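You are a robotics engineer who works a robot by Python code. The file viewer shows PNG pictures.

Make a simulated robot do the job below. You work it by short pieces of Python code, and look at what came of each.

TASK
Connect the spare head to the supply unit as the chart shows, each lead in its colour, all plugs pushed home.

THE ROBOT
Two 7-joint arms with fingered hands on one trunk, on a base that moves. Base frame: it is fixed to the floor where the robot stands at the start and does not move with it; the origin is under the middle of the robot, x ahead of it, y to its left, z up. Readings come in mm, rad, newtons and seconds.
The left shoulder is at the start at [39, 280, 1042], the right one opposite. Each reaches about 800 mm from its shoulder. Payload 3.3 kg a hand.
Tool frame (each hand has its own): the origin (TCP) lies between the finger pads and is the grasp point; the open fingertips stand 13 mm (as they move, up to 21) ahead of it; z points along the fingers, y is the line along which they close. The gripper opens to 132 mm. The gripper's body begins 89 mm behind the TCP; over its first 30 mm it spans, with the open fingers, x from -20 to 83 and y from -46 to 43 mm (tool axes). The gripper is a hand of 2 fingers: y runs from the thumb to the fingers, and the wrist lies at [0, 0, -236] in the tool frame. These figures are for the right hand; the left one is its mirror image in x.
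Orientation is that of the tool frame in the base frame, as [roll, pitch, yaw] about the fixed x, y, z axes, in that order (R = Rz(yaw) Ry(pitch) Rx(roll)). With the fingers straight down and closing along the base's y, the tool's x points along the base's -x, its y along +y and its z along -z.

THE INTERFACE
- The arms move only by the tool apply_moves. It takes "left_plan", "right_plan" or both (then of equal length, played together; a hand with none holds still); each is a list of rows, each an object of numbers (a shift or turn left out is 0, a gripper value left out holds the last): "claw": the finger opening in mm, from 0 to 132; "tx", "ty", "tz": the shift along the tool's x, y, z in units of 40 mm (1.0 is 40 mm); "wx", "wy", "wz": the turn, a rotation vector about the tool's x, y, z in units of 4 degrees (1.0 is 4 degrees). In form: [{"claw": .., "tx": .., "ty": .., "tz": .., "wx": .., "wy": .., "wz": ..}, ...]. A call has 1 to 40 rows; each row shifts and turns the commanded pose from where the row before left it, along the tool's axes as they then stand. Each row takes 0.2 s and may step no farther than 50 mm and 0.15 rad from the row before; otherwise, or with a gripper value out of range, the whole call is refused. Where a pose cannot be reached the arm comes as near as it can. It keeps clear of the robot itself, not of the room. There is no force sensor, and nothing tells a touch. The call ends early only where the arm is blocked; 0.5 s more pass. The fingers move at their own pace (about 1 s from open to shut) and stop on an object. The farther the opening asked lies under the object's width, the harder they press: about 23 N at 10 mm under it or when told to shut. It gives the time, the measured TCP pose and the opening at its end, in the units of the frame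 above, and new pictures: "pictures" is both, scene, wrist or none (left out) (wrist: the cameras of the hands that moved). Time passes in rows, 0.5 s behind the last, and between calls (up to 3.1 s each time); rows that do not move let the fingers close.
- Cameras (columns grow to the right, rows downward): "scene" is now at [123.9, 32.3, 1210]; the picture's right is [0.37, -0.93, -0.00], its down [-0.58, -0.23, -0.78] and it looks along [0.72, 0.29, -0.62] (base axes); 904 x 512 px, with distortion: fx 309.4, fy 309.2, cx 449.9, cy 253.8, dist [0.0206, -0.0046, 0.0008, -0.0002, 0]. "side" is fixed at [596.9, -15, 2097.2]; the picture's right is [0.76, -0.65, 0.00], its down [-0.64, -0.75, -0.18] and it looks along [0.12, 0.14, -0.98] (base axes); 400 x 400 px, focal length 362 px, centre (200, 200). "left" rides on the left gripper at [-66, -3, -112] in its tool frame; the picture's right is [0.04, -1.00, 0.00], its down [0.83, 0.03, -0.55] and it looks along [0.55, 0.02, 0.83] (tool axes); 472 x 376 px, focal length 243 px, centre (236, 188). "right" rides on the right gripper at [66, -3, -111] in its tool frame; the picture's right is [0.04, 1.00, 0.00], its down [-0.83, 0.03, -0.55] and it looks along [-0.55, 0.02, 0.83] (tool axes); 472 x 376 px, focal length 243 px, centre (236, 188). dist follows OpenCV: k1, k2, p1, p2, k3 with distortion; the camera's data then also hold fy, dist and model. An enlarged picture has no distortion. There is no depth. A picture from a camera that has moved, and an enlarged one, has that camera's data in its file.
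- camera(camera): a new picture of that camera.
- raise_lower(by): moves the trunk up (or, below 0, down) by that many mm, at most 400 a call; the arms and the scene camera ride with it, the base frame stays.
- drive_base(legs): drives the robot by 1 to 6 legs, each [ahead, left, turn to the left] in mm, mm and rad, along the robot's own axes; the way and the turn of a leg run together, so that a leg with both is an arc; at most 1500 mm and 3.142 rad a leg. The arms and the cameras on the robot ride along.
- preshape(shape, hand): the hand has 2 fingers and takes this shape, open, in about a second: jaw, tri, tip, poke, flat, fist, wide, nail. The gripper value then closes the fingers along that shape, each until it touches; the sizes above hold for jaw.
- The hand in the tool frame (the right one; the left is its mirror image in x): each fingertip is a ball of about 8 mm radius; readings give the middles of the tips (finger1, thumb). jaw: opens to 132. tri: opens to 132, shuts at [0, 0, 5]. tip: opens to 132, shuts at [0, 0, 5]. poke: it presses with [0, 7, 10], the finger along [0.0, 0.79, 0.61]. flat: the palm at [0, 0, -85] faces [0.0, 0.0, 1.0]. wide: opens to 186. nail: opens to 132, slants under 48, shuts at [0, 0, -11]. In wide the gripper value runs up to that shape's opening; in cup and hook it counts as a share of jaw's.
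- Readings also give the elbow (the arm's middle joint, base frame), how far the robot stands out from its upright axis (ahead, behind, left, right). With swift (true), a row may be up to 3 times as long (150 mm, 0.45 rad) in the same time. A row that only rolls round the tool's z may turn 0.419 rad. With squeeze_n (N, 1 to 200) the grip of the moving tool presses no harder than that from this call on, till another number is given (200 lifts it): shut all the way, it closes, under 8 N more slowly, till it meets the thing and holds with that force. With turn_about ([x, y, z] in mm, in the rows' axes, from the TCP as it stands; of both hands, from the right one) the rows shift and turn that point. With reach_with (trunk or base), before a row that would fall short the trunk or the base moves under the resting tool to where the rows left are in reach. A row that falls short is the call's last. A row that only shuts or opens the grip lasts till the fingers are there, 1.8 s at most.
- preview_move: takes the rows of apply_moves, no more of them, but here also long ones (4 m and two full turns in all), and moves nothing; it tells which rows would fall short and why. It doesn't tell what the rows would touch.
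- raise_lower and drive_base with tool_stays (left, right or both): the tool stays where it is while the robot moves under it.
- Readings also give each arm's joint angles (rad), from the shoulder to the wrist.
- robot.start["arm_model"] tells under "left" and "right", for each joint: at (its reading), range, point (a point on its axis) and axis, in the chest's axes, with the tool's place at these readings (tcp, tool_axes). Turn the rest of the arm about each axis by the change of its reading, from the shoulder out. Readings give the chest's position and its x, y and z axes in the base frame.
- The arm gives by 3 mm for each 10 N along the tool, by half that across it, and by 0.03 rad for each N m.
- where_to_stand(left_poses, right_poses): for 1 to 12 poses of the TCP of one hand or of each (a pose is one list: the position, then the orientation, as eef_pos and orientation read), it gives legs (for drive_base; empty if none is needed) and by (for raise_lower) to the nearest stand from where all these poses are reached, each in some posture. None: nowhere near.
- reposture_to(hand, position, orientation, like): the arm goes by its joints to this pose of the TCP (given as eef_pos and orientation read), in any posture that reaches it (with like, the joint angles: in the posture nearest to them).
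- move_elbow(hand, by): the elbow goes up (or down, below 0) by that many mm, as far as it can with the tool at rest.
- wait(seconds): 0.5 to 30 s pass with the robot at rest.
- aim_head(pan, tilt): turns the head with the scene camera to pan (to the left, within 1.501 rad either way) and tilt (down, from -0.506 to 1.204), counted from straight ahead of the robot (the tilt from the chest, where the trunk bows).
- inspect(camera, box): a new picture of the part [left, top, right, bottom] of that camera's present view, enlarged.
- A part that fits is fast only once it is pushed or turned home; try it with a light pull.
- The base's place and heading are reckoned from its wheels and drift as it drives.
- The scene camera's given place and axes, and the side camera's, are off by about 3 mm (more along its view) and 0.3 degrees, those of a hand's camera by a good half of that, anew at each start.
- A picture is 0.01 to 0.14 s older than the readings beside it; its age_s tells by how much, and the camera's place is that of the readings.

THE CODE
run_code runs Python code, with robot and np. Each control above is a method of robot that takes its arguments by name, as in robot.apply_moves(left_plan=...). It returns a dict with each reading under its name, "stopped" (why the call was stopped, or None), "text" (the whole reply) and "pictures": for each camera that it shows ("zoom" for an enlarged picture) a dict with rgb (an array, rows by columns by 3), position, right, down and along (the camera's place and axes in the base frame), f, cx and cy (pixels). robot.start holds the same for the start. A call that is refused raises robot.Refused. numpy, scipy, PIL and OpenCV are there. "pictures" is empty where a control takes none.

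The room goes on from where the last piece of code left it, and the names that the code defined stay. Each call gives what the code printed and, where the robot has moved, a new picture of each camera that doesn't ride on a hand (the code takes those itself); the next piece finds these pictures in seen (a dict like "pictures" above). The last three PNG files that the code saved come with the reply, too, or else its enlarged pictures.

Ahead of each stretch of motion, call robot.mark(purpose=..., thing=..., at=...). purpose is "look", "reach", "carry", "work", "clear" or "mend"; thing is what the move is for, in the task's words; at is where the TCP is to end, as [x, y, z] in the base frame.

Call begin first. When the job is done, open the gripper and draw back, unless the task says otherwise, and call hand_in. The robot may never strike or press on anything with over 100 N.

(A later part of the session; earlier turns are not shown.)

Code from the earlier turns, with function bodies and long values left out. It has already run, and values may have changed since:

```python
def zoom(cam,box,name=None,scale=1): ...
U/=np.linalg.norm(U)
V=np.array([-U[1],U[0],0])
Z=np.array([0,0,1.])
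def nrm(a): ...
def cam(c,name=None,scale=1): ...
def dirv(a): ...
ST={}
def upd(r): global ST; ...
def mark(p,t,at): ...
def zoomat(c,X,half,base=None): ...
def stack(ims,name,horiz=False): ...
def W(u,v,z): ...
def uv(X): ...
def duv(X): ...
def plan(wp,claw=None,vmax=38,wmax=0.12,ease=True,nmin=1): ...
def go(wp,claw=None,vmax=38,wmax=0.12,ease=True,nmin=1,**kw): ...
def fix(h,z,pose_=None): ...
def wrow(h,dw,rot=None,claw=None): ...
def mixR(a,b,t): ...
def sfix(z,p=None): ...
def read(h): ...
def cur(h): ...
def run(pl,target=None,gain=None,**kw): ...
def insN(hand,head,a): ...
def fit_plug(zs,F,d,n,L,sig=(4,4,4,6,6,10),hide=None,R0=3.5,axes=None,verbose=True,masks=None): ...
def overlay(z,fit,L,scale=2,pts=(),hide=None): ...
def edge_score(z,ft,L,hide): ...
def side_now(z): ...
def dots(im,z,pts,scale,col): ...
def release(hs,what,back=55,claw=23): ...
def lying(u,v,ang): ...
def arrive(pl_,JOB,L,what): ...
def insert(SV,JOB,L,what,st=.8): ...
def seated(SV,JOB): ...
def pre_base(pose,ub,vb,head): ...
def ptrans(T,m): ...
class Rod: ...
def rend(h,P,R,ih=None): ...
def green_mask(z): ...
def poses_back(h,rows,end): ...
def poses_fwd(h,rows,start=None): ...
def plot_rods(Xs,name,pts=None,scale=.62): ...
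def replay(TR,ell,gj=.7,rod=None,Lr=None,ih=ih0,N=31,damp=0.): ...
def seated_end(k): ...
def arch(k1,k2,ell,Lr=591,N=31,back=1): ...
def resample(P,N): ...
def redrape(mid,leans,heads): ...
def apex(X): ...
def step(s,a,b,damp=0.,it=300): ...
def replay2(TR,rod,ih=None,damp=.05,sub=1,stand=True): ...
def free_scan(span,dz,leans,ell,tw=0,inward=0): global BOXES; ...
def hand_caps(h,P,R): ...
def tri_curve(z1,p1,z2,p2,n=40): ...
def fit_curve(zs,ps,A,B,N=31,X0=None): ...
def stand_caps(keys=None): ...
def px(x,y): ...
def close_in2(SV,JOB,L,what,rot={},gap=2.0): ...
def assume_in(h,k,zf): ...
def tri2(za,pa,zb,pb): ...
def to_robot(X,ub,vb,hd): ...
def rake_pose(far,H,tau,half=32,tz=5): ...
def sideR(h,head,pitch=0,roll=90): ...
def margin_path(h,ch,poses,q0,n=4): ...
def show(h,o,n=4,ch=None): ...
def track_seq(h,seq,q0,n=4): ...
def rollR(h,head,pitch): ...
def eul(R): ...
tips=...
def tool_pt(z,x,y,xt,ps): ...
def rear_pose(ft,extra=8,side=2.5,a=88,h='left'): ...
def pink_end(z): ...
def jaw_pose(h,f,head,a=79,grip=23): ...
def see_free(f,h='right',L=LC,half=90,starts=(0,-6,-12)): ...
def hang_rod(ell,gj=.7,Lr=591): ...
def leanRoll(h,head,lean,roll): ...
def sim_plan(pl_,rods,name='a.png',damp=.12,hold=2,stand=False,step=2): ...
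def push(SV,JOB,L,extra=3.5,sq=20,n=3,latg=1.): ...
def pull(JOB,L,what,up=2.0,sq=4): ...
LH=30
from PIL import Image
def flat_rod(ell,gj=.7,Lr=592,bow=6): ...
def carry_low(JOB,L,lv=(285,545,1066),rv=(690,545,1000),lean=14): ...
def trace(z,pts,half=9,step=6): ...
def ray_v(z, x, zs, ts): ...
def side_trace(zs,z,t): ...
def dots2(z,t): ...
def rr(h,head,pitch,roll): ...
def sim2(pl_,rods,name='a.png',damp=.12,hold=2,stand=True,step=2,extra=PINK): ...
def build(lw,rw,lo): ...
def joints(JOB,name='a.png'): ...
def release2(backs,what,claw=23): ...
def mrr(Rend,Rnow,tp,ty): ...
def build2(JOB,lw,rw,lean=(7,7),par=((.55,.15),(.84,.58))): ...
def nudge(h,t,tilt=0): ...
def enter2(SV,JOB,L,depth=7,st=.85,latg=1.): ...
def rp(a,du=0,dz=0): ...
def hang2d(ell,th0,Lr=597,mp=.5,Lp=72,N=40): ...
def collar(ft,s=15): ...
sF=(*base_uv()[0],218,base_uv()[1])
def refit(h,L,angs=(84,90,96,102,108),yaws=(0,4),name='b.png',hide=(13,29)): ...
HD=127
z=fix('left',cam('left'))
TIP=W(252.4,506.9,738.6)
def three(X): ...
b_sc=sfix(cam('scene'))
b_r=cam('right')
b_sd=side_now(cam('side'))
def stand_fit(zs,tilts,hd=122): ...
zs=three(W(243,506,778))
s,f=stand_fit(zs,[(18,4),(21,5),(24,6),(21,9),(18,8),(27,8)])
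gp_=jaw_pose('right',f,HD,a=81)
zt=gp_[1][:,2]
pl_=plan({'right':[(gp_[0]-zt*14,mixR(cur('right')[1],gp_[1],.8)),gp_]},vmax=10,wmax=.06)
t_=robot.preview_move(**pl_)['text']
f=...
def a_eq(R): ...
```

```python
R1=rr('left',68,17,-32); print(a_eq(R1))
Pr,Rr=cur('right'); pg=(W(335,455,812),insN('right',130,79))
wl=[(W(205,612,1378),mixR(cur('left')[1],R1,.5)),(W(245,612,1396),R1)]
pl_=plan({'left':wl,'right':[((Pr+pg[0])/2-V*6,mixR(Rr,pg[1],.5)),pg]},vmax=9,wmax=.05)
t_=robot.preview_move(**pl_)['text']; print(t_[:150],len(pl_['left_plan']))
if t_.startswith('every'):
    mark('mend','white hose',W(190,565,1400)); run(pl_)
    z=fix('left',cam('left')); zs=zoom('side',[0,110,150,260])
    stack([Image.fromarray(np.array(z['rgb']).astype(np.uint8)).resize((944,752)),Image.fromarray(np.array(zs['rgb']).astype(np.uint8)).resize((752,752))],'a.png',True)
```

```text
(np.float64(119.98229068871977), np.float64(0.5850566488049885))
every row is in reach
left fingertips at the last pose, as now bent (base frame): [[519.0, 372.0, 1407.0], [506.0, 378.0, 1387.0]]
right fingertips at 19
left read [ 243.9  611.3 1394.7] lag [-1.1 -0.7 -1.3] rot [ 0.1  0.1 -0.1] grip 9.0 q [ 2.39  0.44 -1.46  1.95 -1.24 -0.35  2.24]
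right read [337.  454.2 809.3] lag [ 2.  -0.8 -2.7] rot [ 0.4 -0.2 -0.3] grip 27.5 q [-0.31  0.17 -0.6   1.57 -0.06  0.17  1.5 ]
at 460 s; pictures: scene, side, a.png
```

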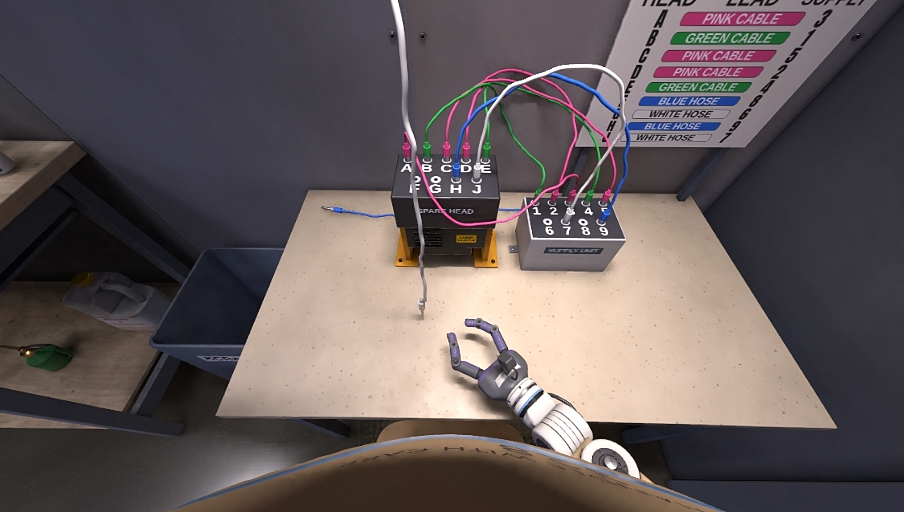

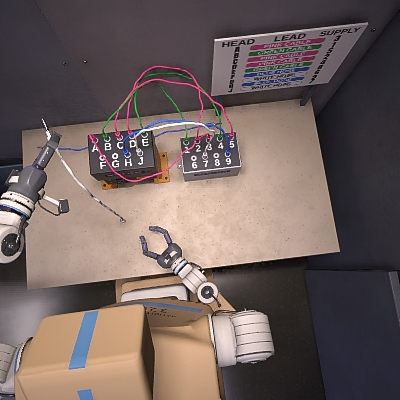

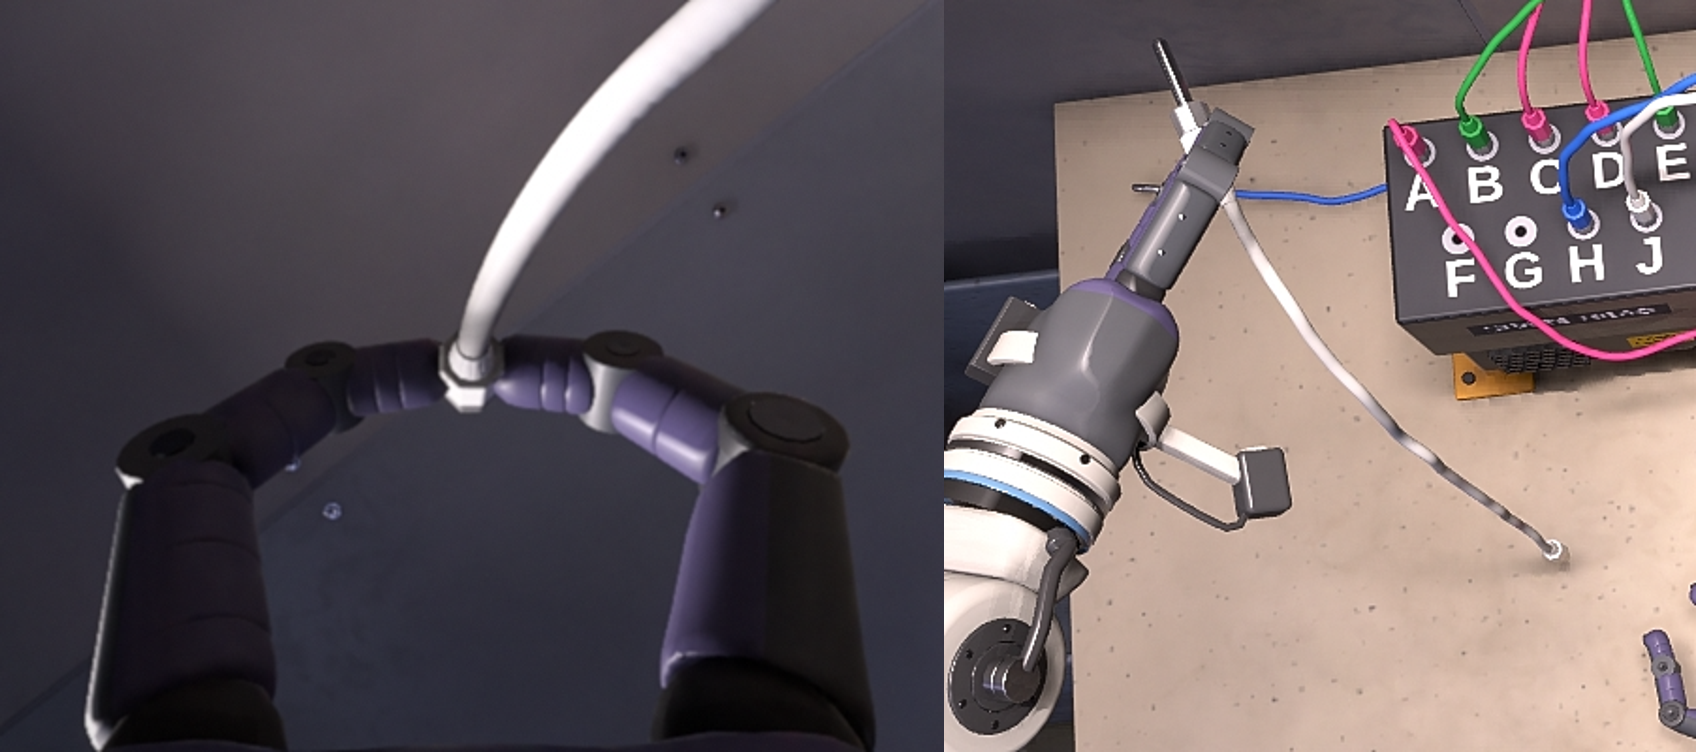

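```python
pl_=plan({'left':[(W(200,568,1398),R1)]},vmax=2.2,nmin=30); print(len(pl_['left_plan']))
t_=robot.preview_move(**pl_)['text']; print(t_[:100])
if t_.startswith('every'):
    mark('mend','white hose',W(200,568,1398)); run(pl_,gain=0)
    refit('left',LH,angs=(62,70,78,86,94),yaws=(3,))
```

```text
31
every row is in reach
left fingertips at the last pose, as now bent (base frame): [[458.0, 358.0, 14
left read [ 199.7  567.6 1396.8] lag [-0.3 -0.4 -1.2] rot [ 0.   0.  -0.1] grip 9.1 q [ 2.56  0.61 -1.53  2.17 -1.21 -0.23  2.36]
[(62, 0.76), (70, 0.76), (78, 0.47), (86, 0.28), (94, 0.32)]
left in hand: face [19.2  0.9 -1.3] a 63.0 yaw 3.6 | grip 21.9 behind face, e 0.8
at 470 s; pictures: scene, side, b.png
```

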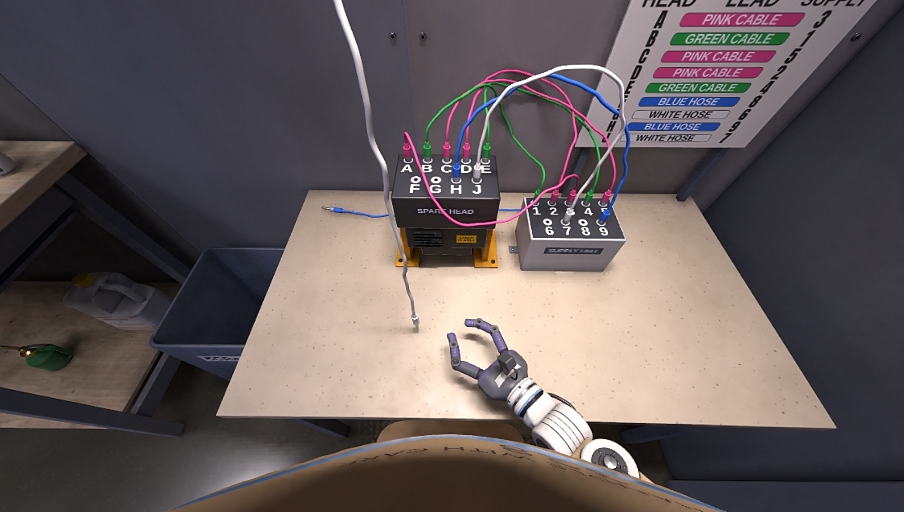

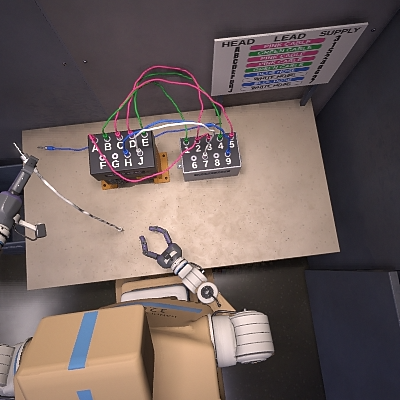

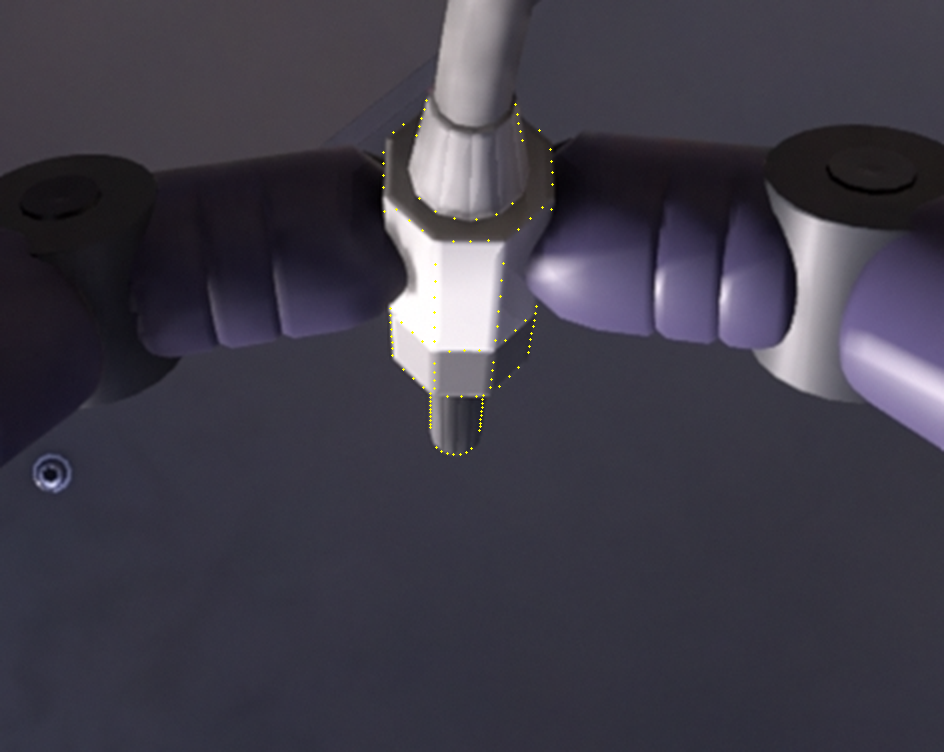

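```python
upd(robot.wait(seconds=14))
refit('left',LH,angs=(76,84,92,100),yaws=(3,))
zA=sfix(zoomat('scene',W(260,510,775),50,sfix(cam('scene')))); Image.fromarray(np.array(zA['rgb']).astype(np.uint8)).save('a.png')
```

```text
[(76, 0.51), (84, 0.34), (92, 0.32), (100, 0.29)]
left in hand: face [19.3  0.9 -1.5] a 66.9 yaw 3.7 | grip 21.9 behind face, e 2.1
at 484 s; pictures: scene, side, b.png, a.png
```

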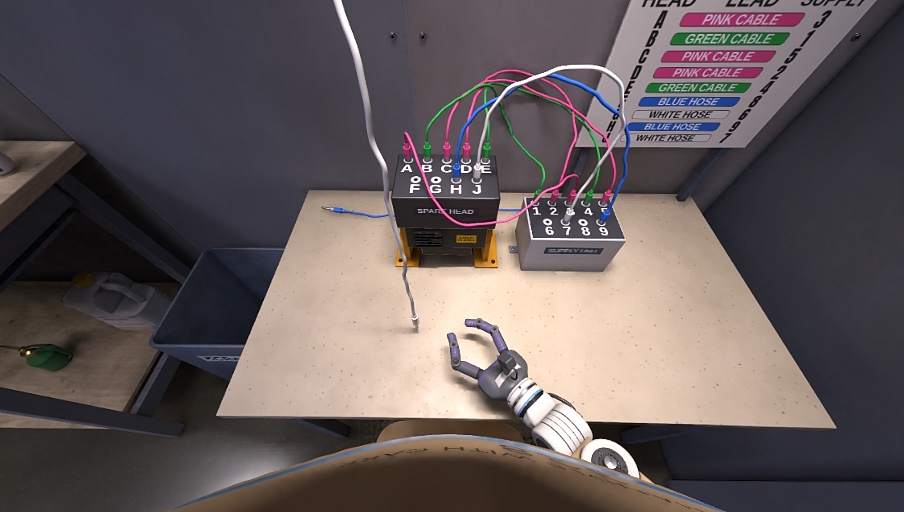

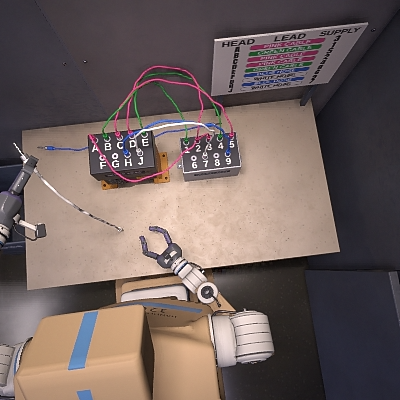

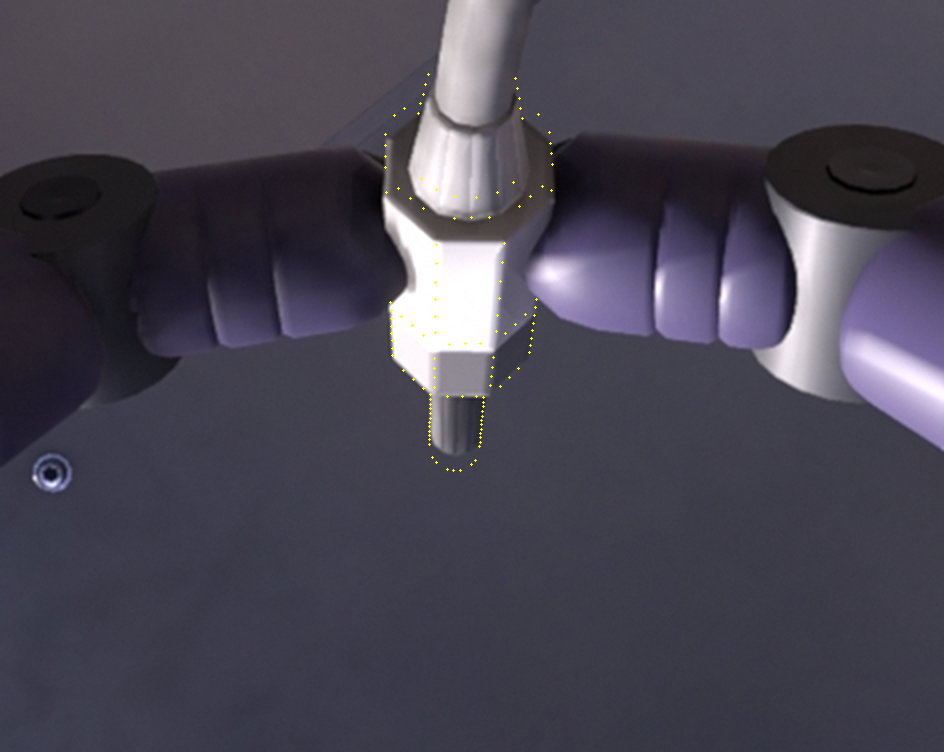

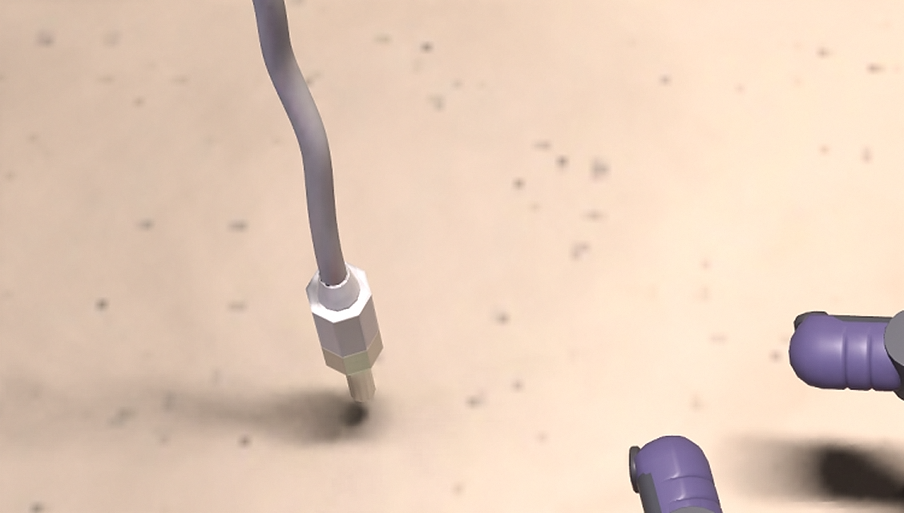

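```python
run({'left_plan':[{'claw':0}]},squeeze_n=7.5)
upd(robot.wait(seconds=2.0))
refit('left',LH,angs=(64,72,80,88,96),yaws=(3.5,)); print(ST['left_grip_width'])
```

```text
left read [ 199.5  567.7 1396.7] lag [-0.5 -0.3 -1.3] rot [ 0.   0.  -0.2] grip 9.1 q [ 2.56  0.61 -1.53  2.17 -1.21 -0.23  2.36]
[(64, 0.53), (72, 0.61), (80, 0.72), (88, 0.71), (96, 0.63)]
left in hand: face [21.6  2.  -7.1] a 81.4 yaw 5.8 | grip 22.1 behind face, e 1.6
9.2
at 488 s; pictures: scene, side, b.png
```

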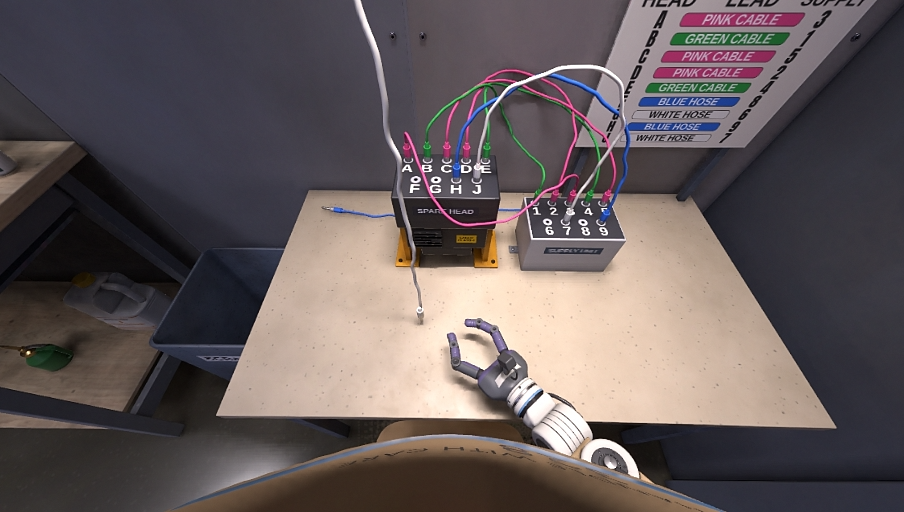

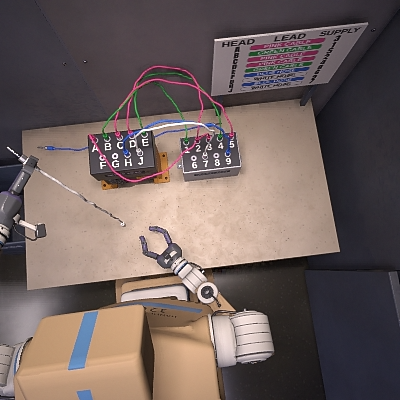

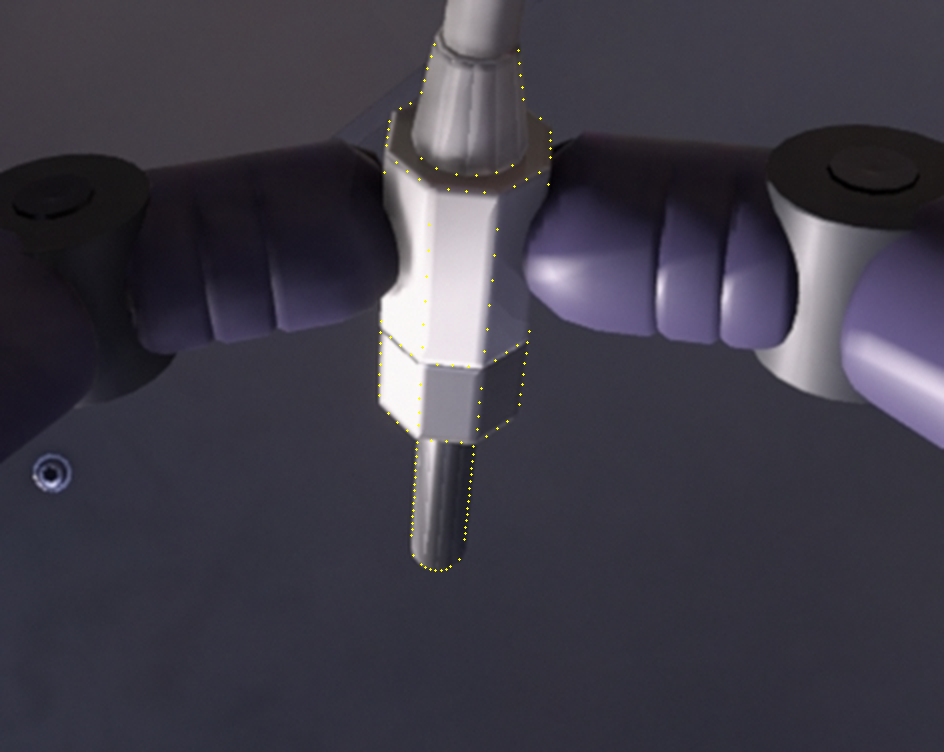

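```python
run({'left_plan':[{'claw':0}]},squeeze_n=15)
refit('left',LH,angs=(78,84,90,96),yaws=(5.5,))
b_sc=sfix(cam('scene')); b_r=cam('right'); b_sd=side_now(cam('side'))
zs=three(W(250,497,778)); stack([Image.fromarray(np.array(z['rgb']).astype(np.uint8)) for z in zs],'a.png',True)
```

```text
left read [ 199.5  567.7 1396.7] lag [-0.5 -0.3 -1.3] rot [ 0.1  0.  -0.1] grip 9.2 q [ 2.56  0.61 -1.53  2.17 -1.21 -0.23  2.35]
[(78, 0.49), (84, 0.51), (90, 0.52), (96, 0.66)]
left in hand: face [ 21.7   1.8 -14.4] a 98.5 yaw 6.2 | grip 21.9 behind face, e 0.9
at 492 s; pictures: scene, side, b.png, a.png
```

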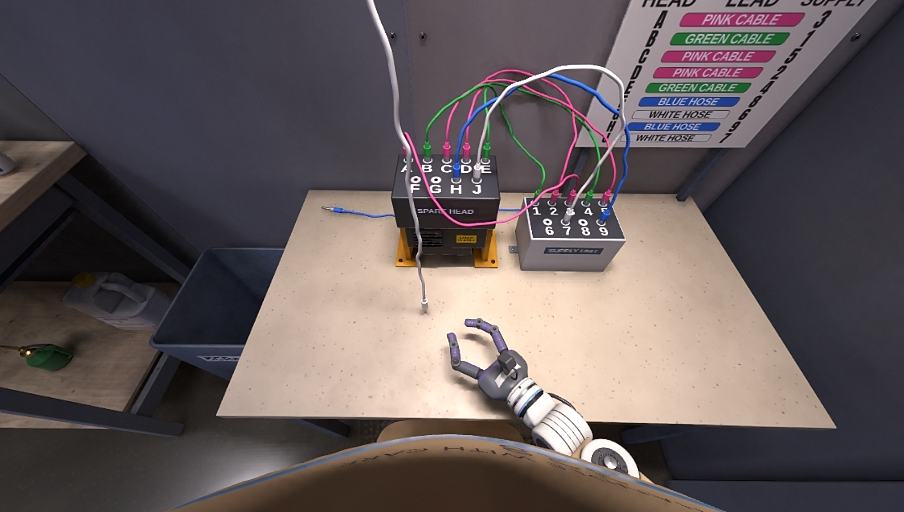

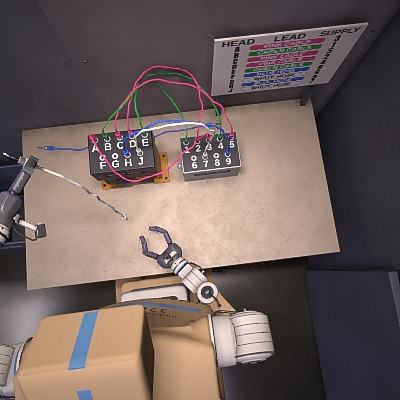

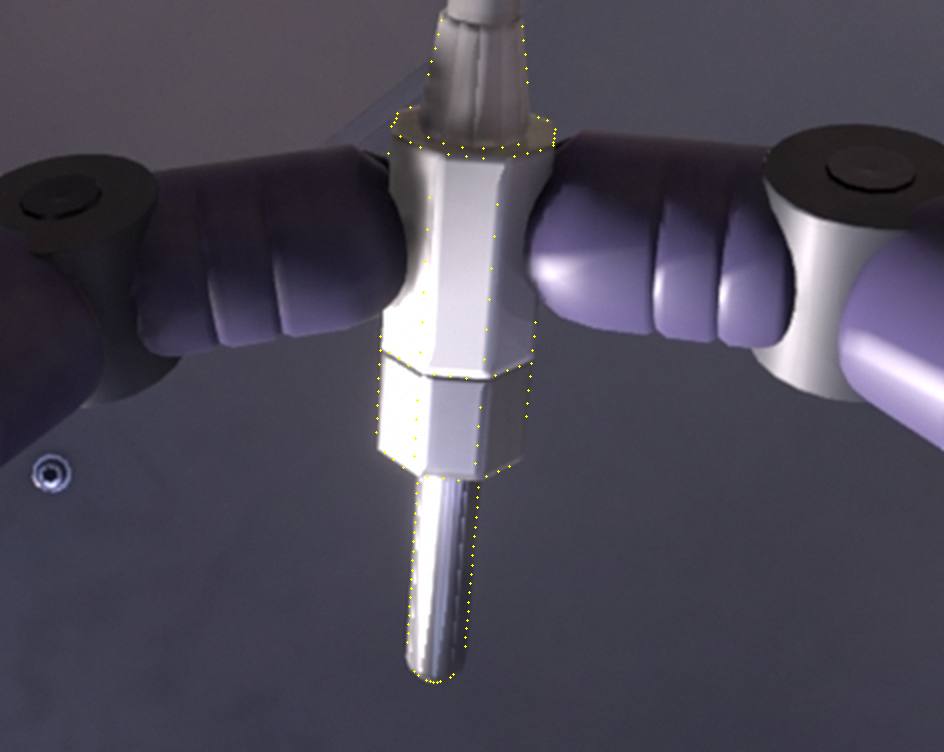

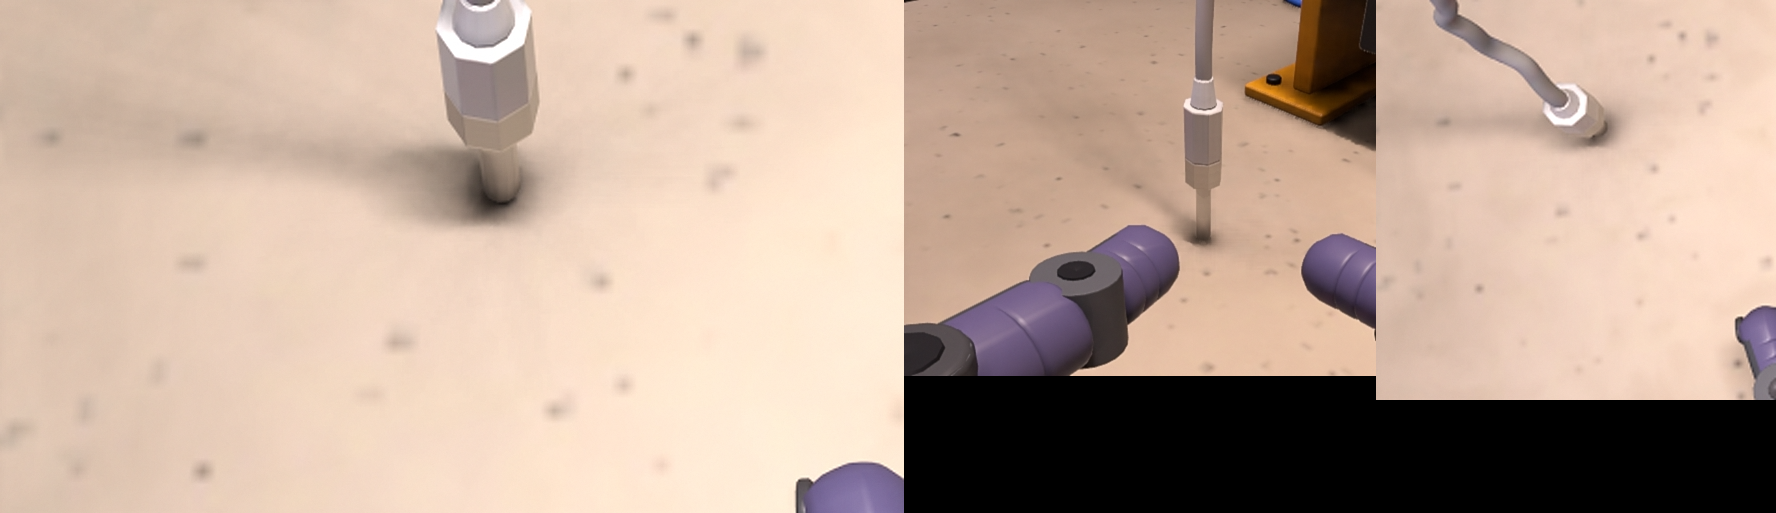

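```python
t1,e1=tri2(zs[0],(501,186),zs[1],(1203-904,235)); print(t1,e1); TIP=W(t1[0],t1[1],max(738.5,t1[2]-2))
zs=three(TIP+Z*38)
s,f=stand_fit(zs,[(0,0),(2,-2),(-2,2)],hd=130)
stack([overlay(z,f,LH,scale=1) for z in zs],'b.png',True)
nh=np.degrees(np.arctan2(-f[2]@V,-f[2]@U)); nh=(nh-110)%45+110; HD=float(np.clip(nh,122,145)); print('flat',nh,'HD',HD)
gp_=jaw_pose('right',f,HD,a=80); zt=gp_[1][:,2]
pl_=plan({'right':[(gp_[0]-zt*62+Z*2,mixR(cur('right')[1],gp_[1],.7)),(gp_[0]-zt*18,gp_[1])]},claw={'right':27},vmax=20,wmax=.08)
t_=robot.preview_move(**pl_)['text']; print(t_[:150])
t2=robot.preview_move(**plan({'right':[(gp_[0]-zt*62,gp_[1]),gp_]},vmax=20))['text']; print(t2[:100])
if s>1.05 and t_.startswith('every') and t2.startswith('every'):
    mark('reach','white hose',gp_[0]); run(pl_); f=see_free(f,L=LH,half=100,starts=(0,-3,3))
```

```text
[253.5 525.6 742.5] 0.1
[1.35, 1.33, 1.35] [253.8 526.  770.1] tilt [-1. -0.] n heading 130.5 tip [253.3 526.  740.1]
flat 130.52402707751313 HD 130.52402707751313
every row is in reach
right fingertips at the last pose, as now bent (base frame): [[512.0, 291.0, 795.0], [468.0, 283.0, 795.0]]
every row is in reach
right fingertips at the last pose, as now bent (base frame): [[509.0, 308.0, 7
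right read [270.8 511.7 797.1] lag [1.7 2.2 0.4] rot [ 0.2 -0.2 -0.4] grip 27.5 q [-0.08 -0.03 -0.62  1.22 -0.07  0.24  1.48]
score 0.72 [251.2 526.7 767.1] tilt [ 0.5 -2.7] grip point in tool [-2.4 -1.8 26.4]
at 494 s; pictures: scene, side, b.png, a.png
```

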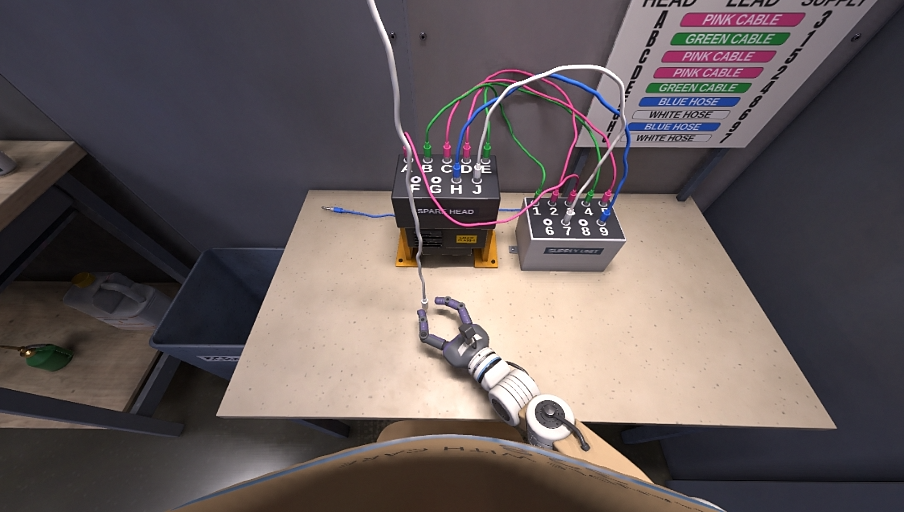

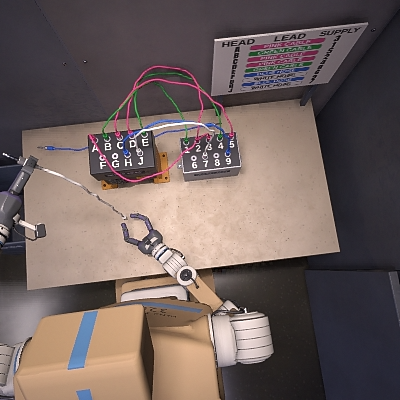

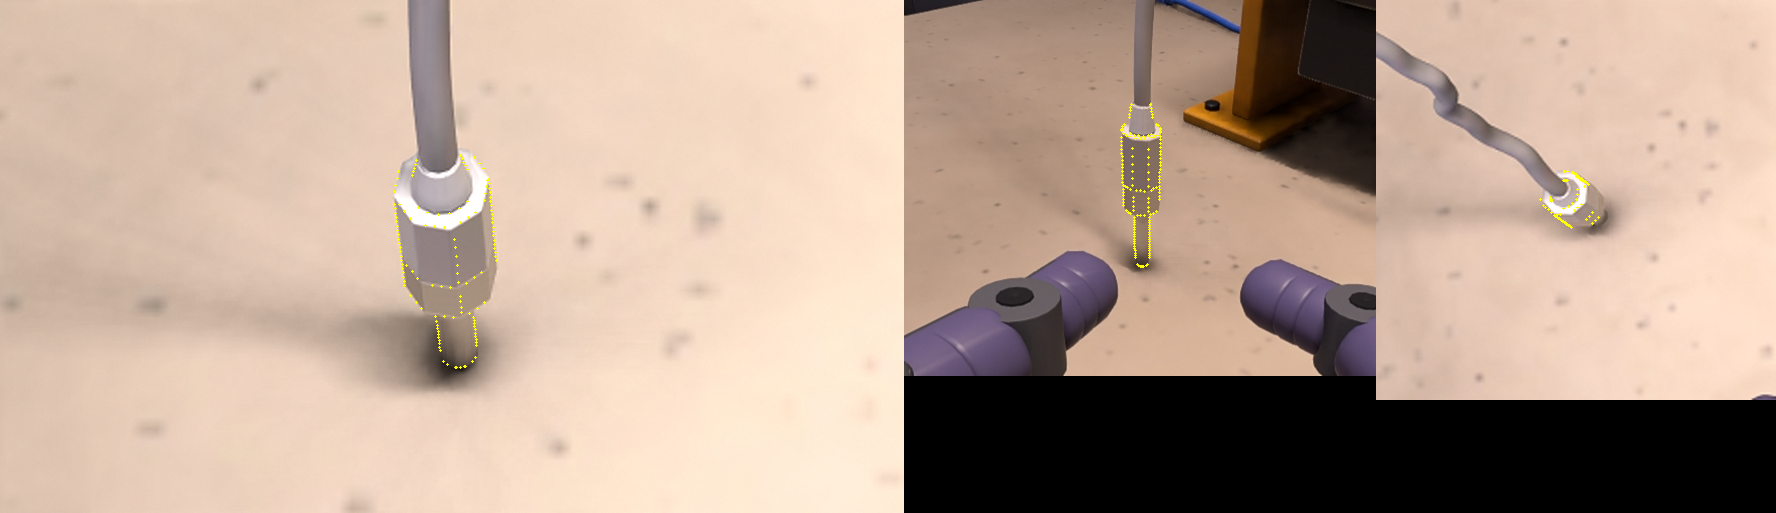

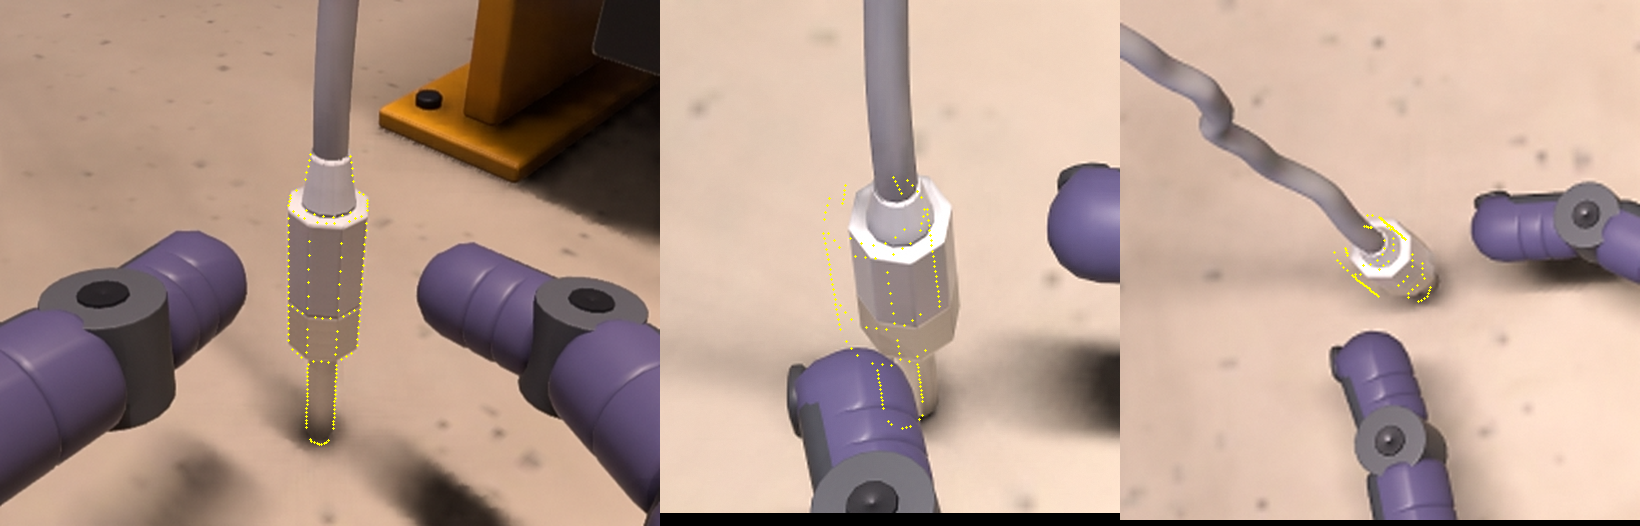

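```python
go({'right':[(gp_[0]-gp_[1][:,1]*1.0,gp_[1])]},claw={'right':22},vmax=8)
f0=(W(253.8,526,770.1),nrm(-Z-U*.017),-dirv(130.5))
def jaw_check(f0,L=LH):
    ps=read('right'); X=f0[0]-f0[1]*20
    zs=[sfix(zoomat('scene',X,26,b_sc)),fix('right',zoomat('right',X+Z*-10,100,fix('right',cam('right'),ps)),ps),side_now(zoomat('side',X,15,b_sd))]
    g=fit_plug([zs[0],zs[2]],*f0,L,sig=(2,3,3,4,4,8),R0=2.2,hide=(13,29),verbose=False)
    g1=fit_plug([zs[1]],*g,L,sig=(2,3,3,4,4,8),R0=3,hide=(13,29),verbose=False)
    for nm,q in (('fixed cams',g),('hand cam',g1)): print(nm,uv(q[0]).round(1),np.degrees(duv(q[1])[:2]).round(1),'grip point in tool',(ps[1].T@(q[0]-q[1]*23-ps[0])).round(1))
    print('tips',ST['right_fingertips'],ST['right_grip_width'])
    T=tips('right',ps); ims=[]
    for z,q,sc in zip(zs,(g,g1,g),(1,1.36,1.28)):
        im=overlay(z,q,L,scale=sc,hide=(13,29)); dots(im,z,np.array(T+[q[0]-q[1]*23]),sc,(255,0,0)); ims.append(im)
    ims[0]=ims[0].crop((150,0,750,513)); stack(ims,'a.png',True); return g,g1
g,g1=jaw_check(f0)
```

```text
right read [257.1 525.1 793.5] lag [ 0.4  2.8 -0.3] rot [ 0.2 -0.2 -0.4] grip 22.7 q [-0.02 -0.08 -0.62  1.11 -0.06  0.27  1.47]
fixed cams [254.1 526.5 769.8] [-1.1 -0.3] grip point in tool [-0.3 -1.   2.9]
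hand cam [253.7 528.3 767.9] [ 0.2 -1.9] grip point in tool [-1.7 -0.2  5.6]
tips [[-0.6, 19.1, 5.0], [0.1, -19.2, 3.8]] 22.7
at 496 s; pictures: scene, side, a.png
```

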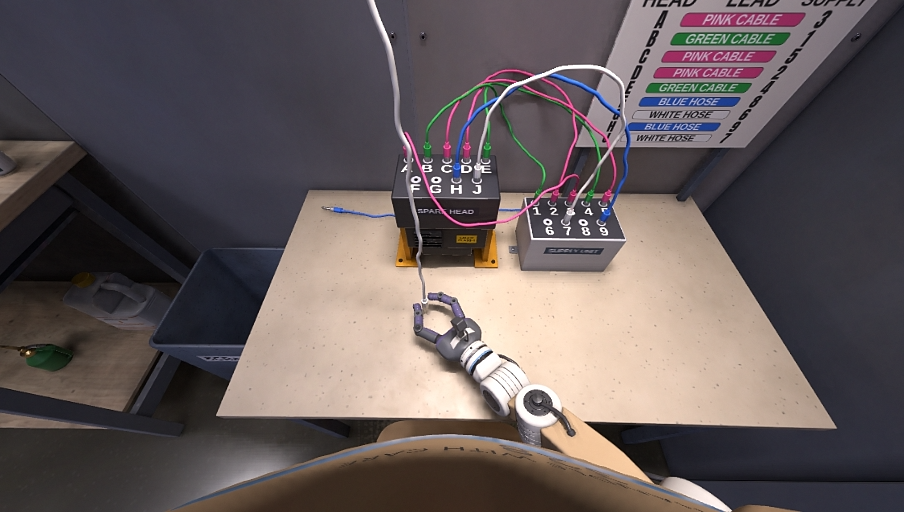

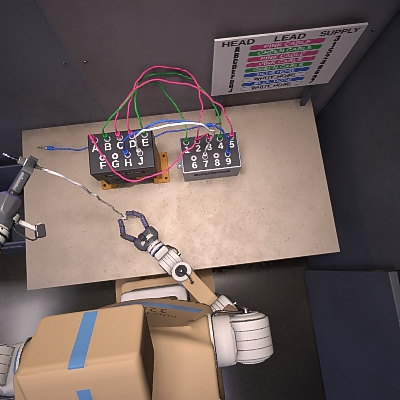

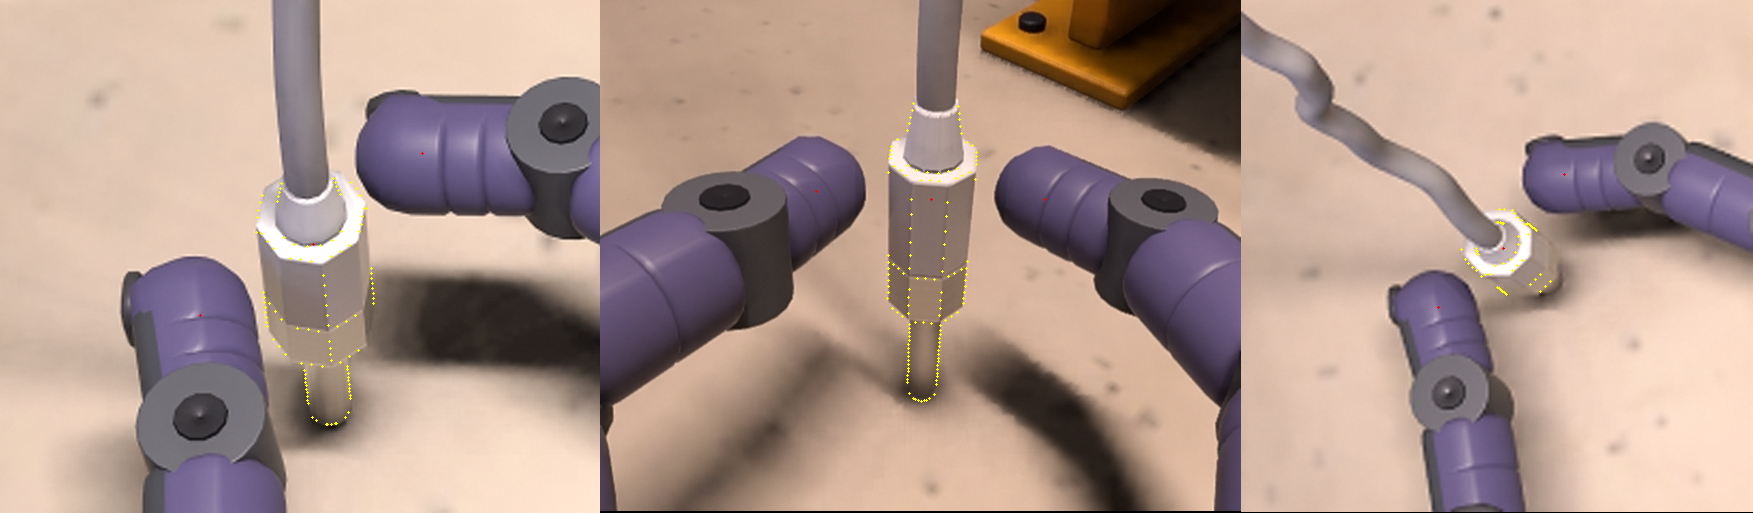

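```python
zt=cur('right')[1][:,2]
run({'right_plan':[wrow('right',-zt*1.8-Z*.5),{'claw':17.5}]},squeeze_n=6)
g,g1=jaw_check(g)
```

```text
right read [259.3 522.6 793.4] lag [ 1.4  1.6 -0.2] rot [ 0.2 -0.3 -0.4] grip 16.0 q [-0.03 -0.07 -0.62  1.13 -0.06  0.27  1.47]
fixed cams [254.1 526.6 769.6] [-1.  -0.3] grip point in tool [ 0.2 -1.   6.3]
hand cam [253.5 527.8 767.4] [ 0.3 -1.9] grip point in tool [-1.6 -0.7  8.8]
tips [[0.0, 14.4, 5.1], [0.3, -17.4, 4.7]] 16.0
at 497 s; pictures: scene, side, a.png
```

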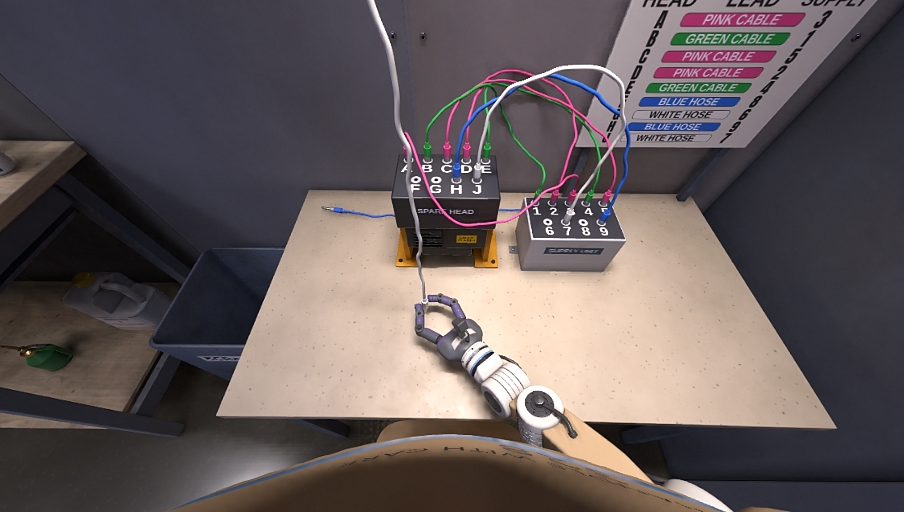

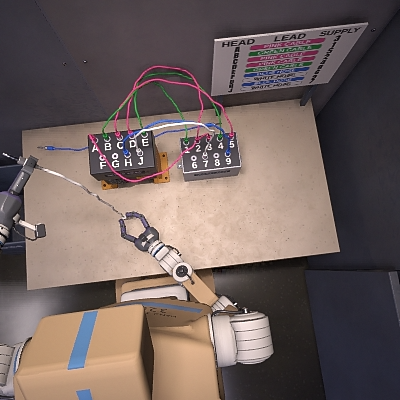

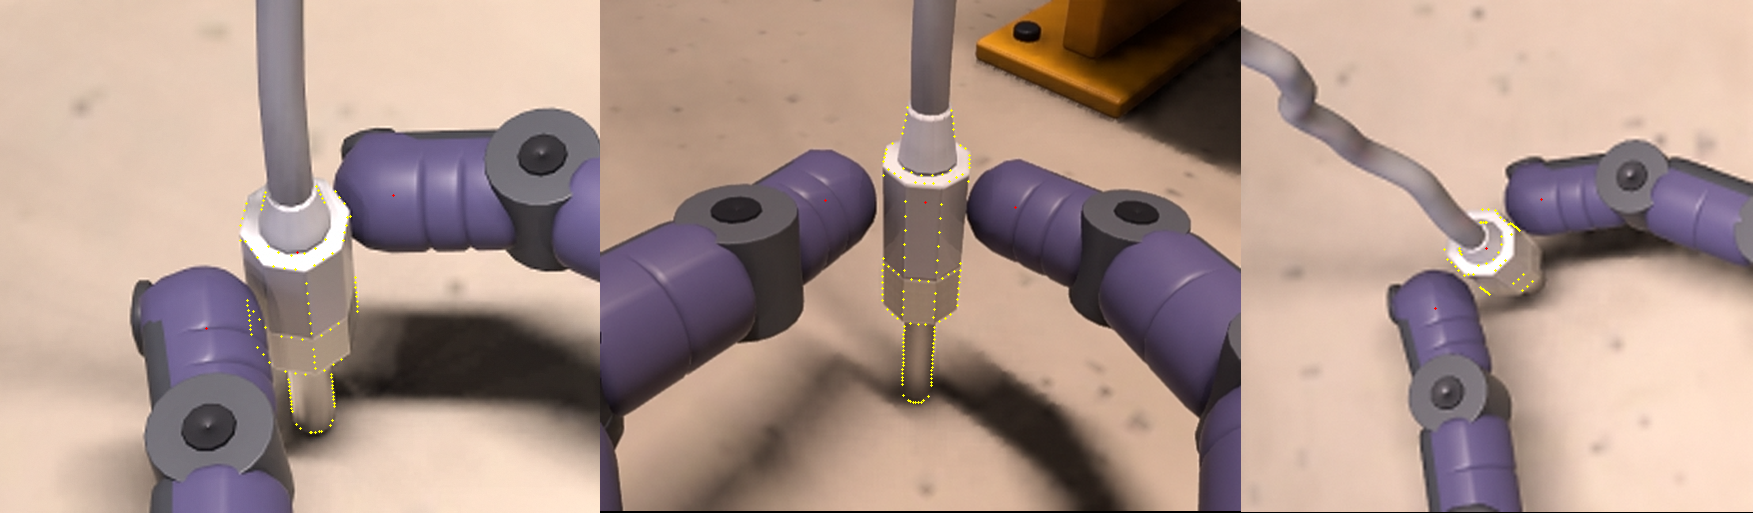

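```python
run({'right_plan':[wrow('right',zt*.5),{'claw':13.5},{'claw':10}]},squeeze_n=6)
g,g1=jaw_check(g)
```

```text
right read [258.1 523.3 792.6] lag [ 0.5  1.9 -0.9] rot [ 0.2 -0.2 -0.4] grip 12.8 q [-0.03 -0.07 -0.62  1.12 -0.06  0.27  1.47]
fixed cams [253.5 525.5 768.9] [-0.7 -0.1] grip point in tool [ 0.  -1.8  4.6]
hand cam [252.5 527.2 767. ] [ 0.5 -1.6] grip point in tool [-1.4 -1.5  7.6]
tips [[-0.1, 11.7, 4.9], [0.3, -13.8, 3.9]] 12.8
at 498 s; pictures: scene, side, a.png
```

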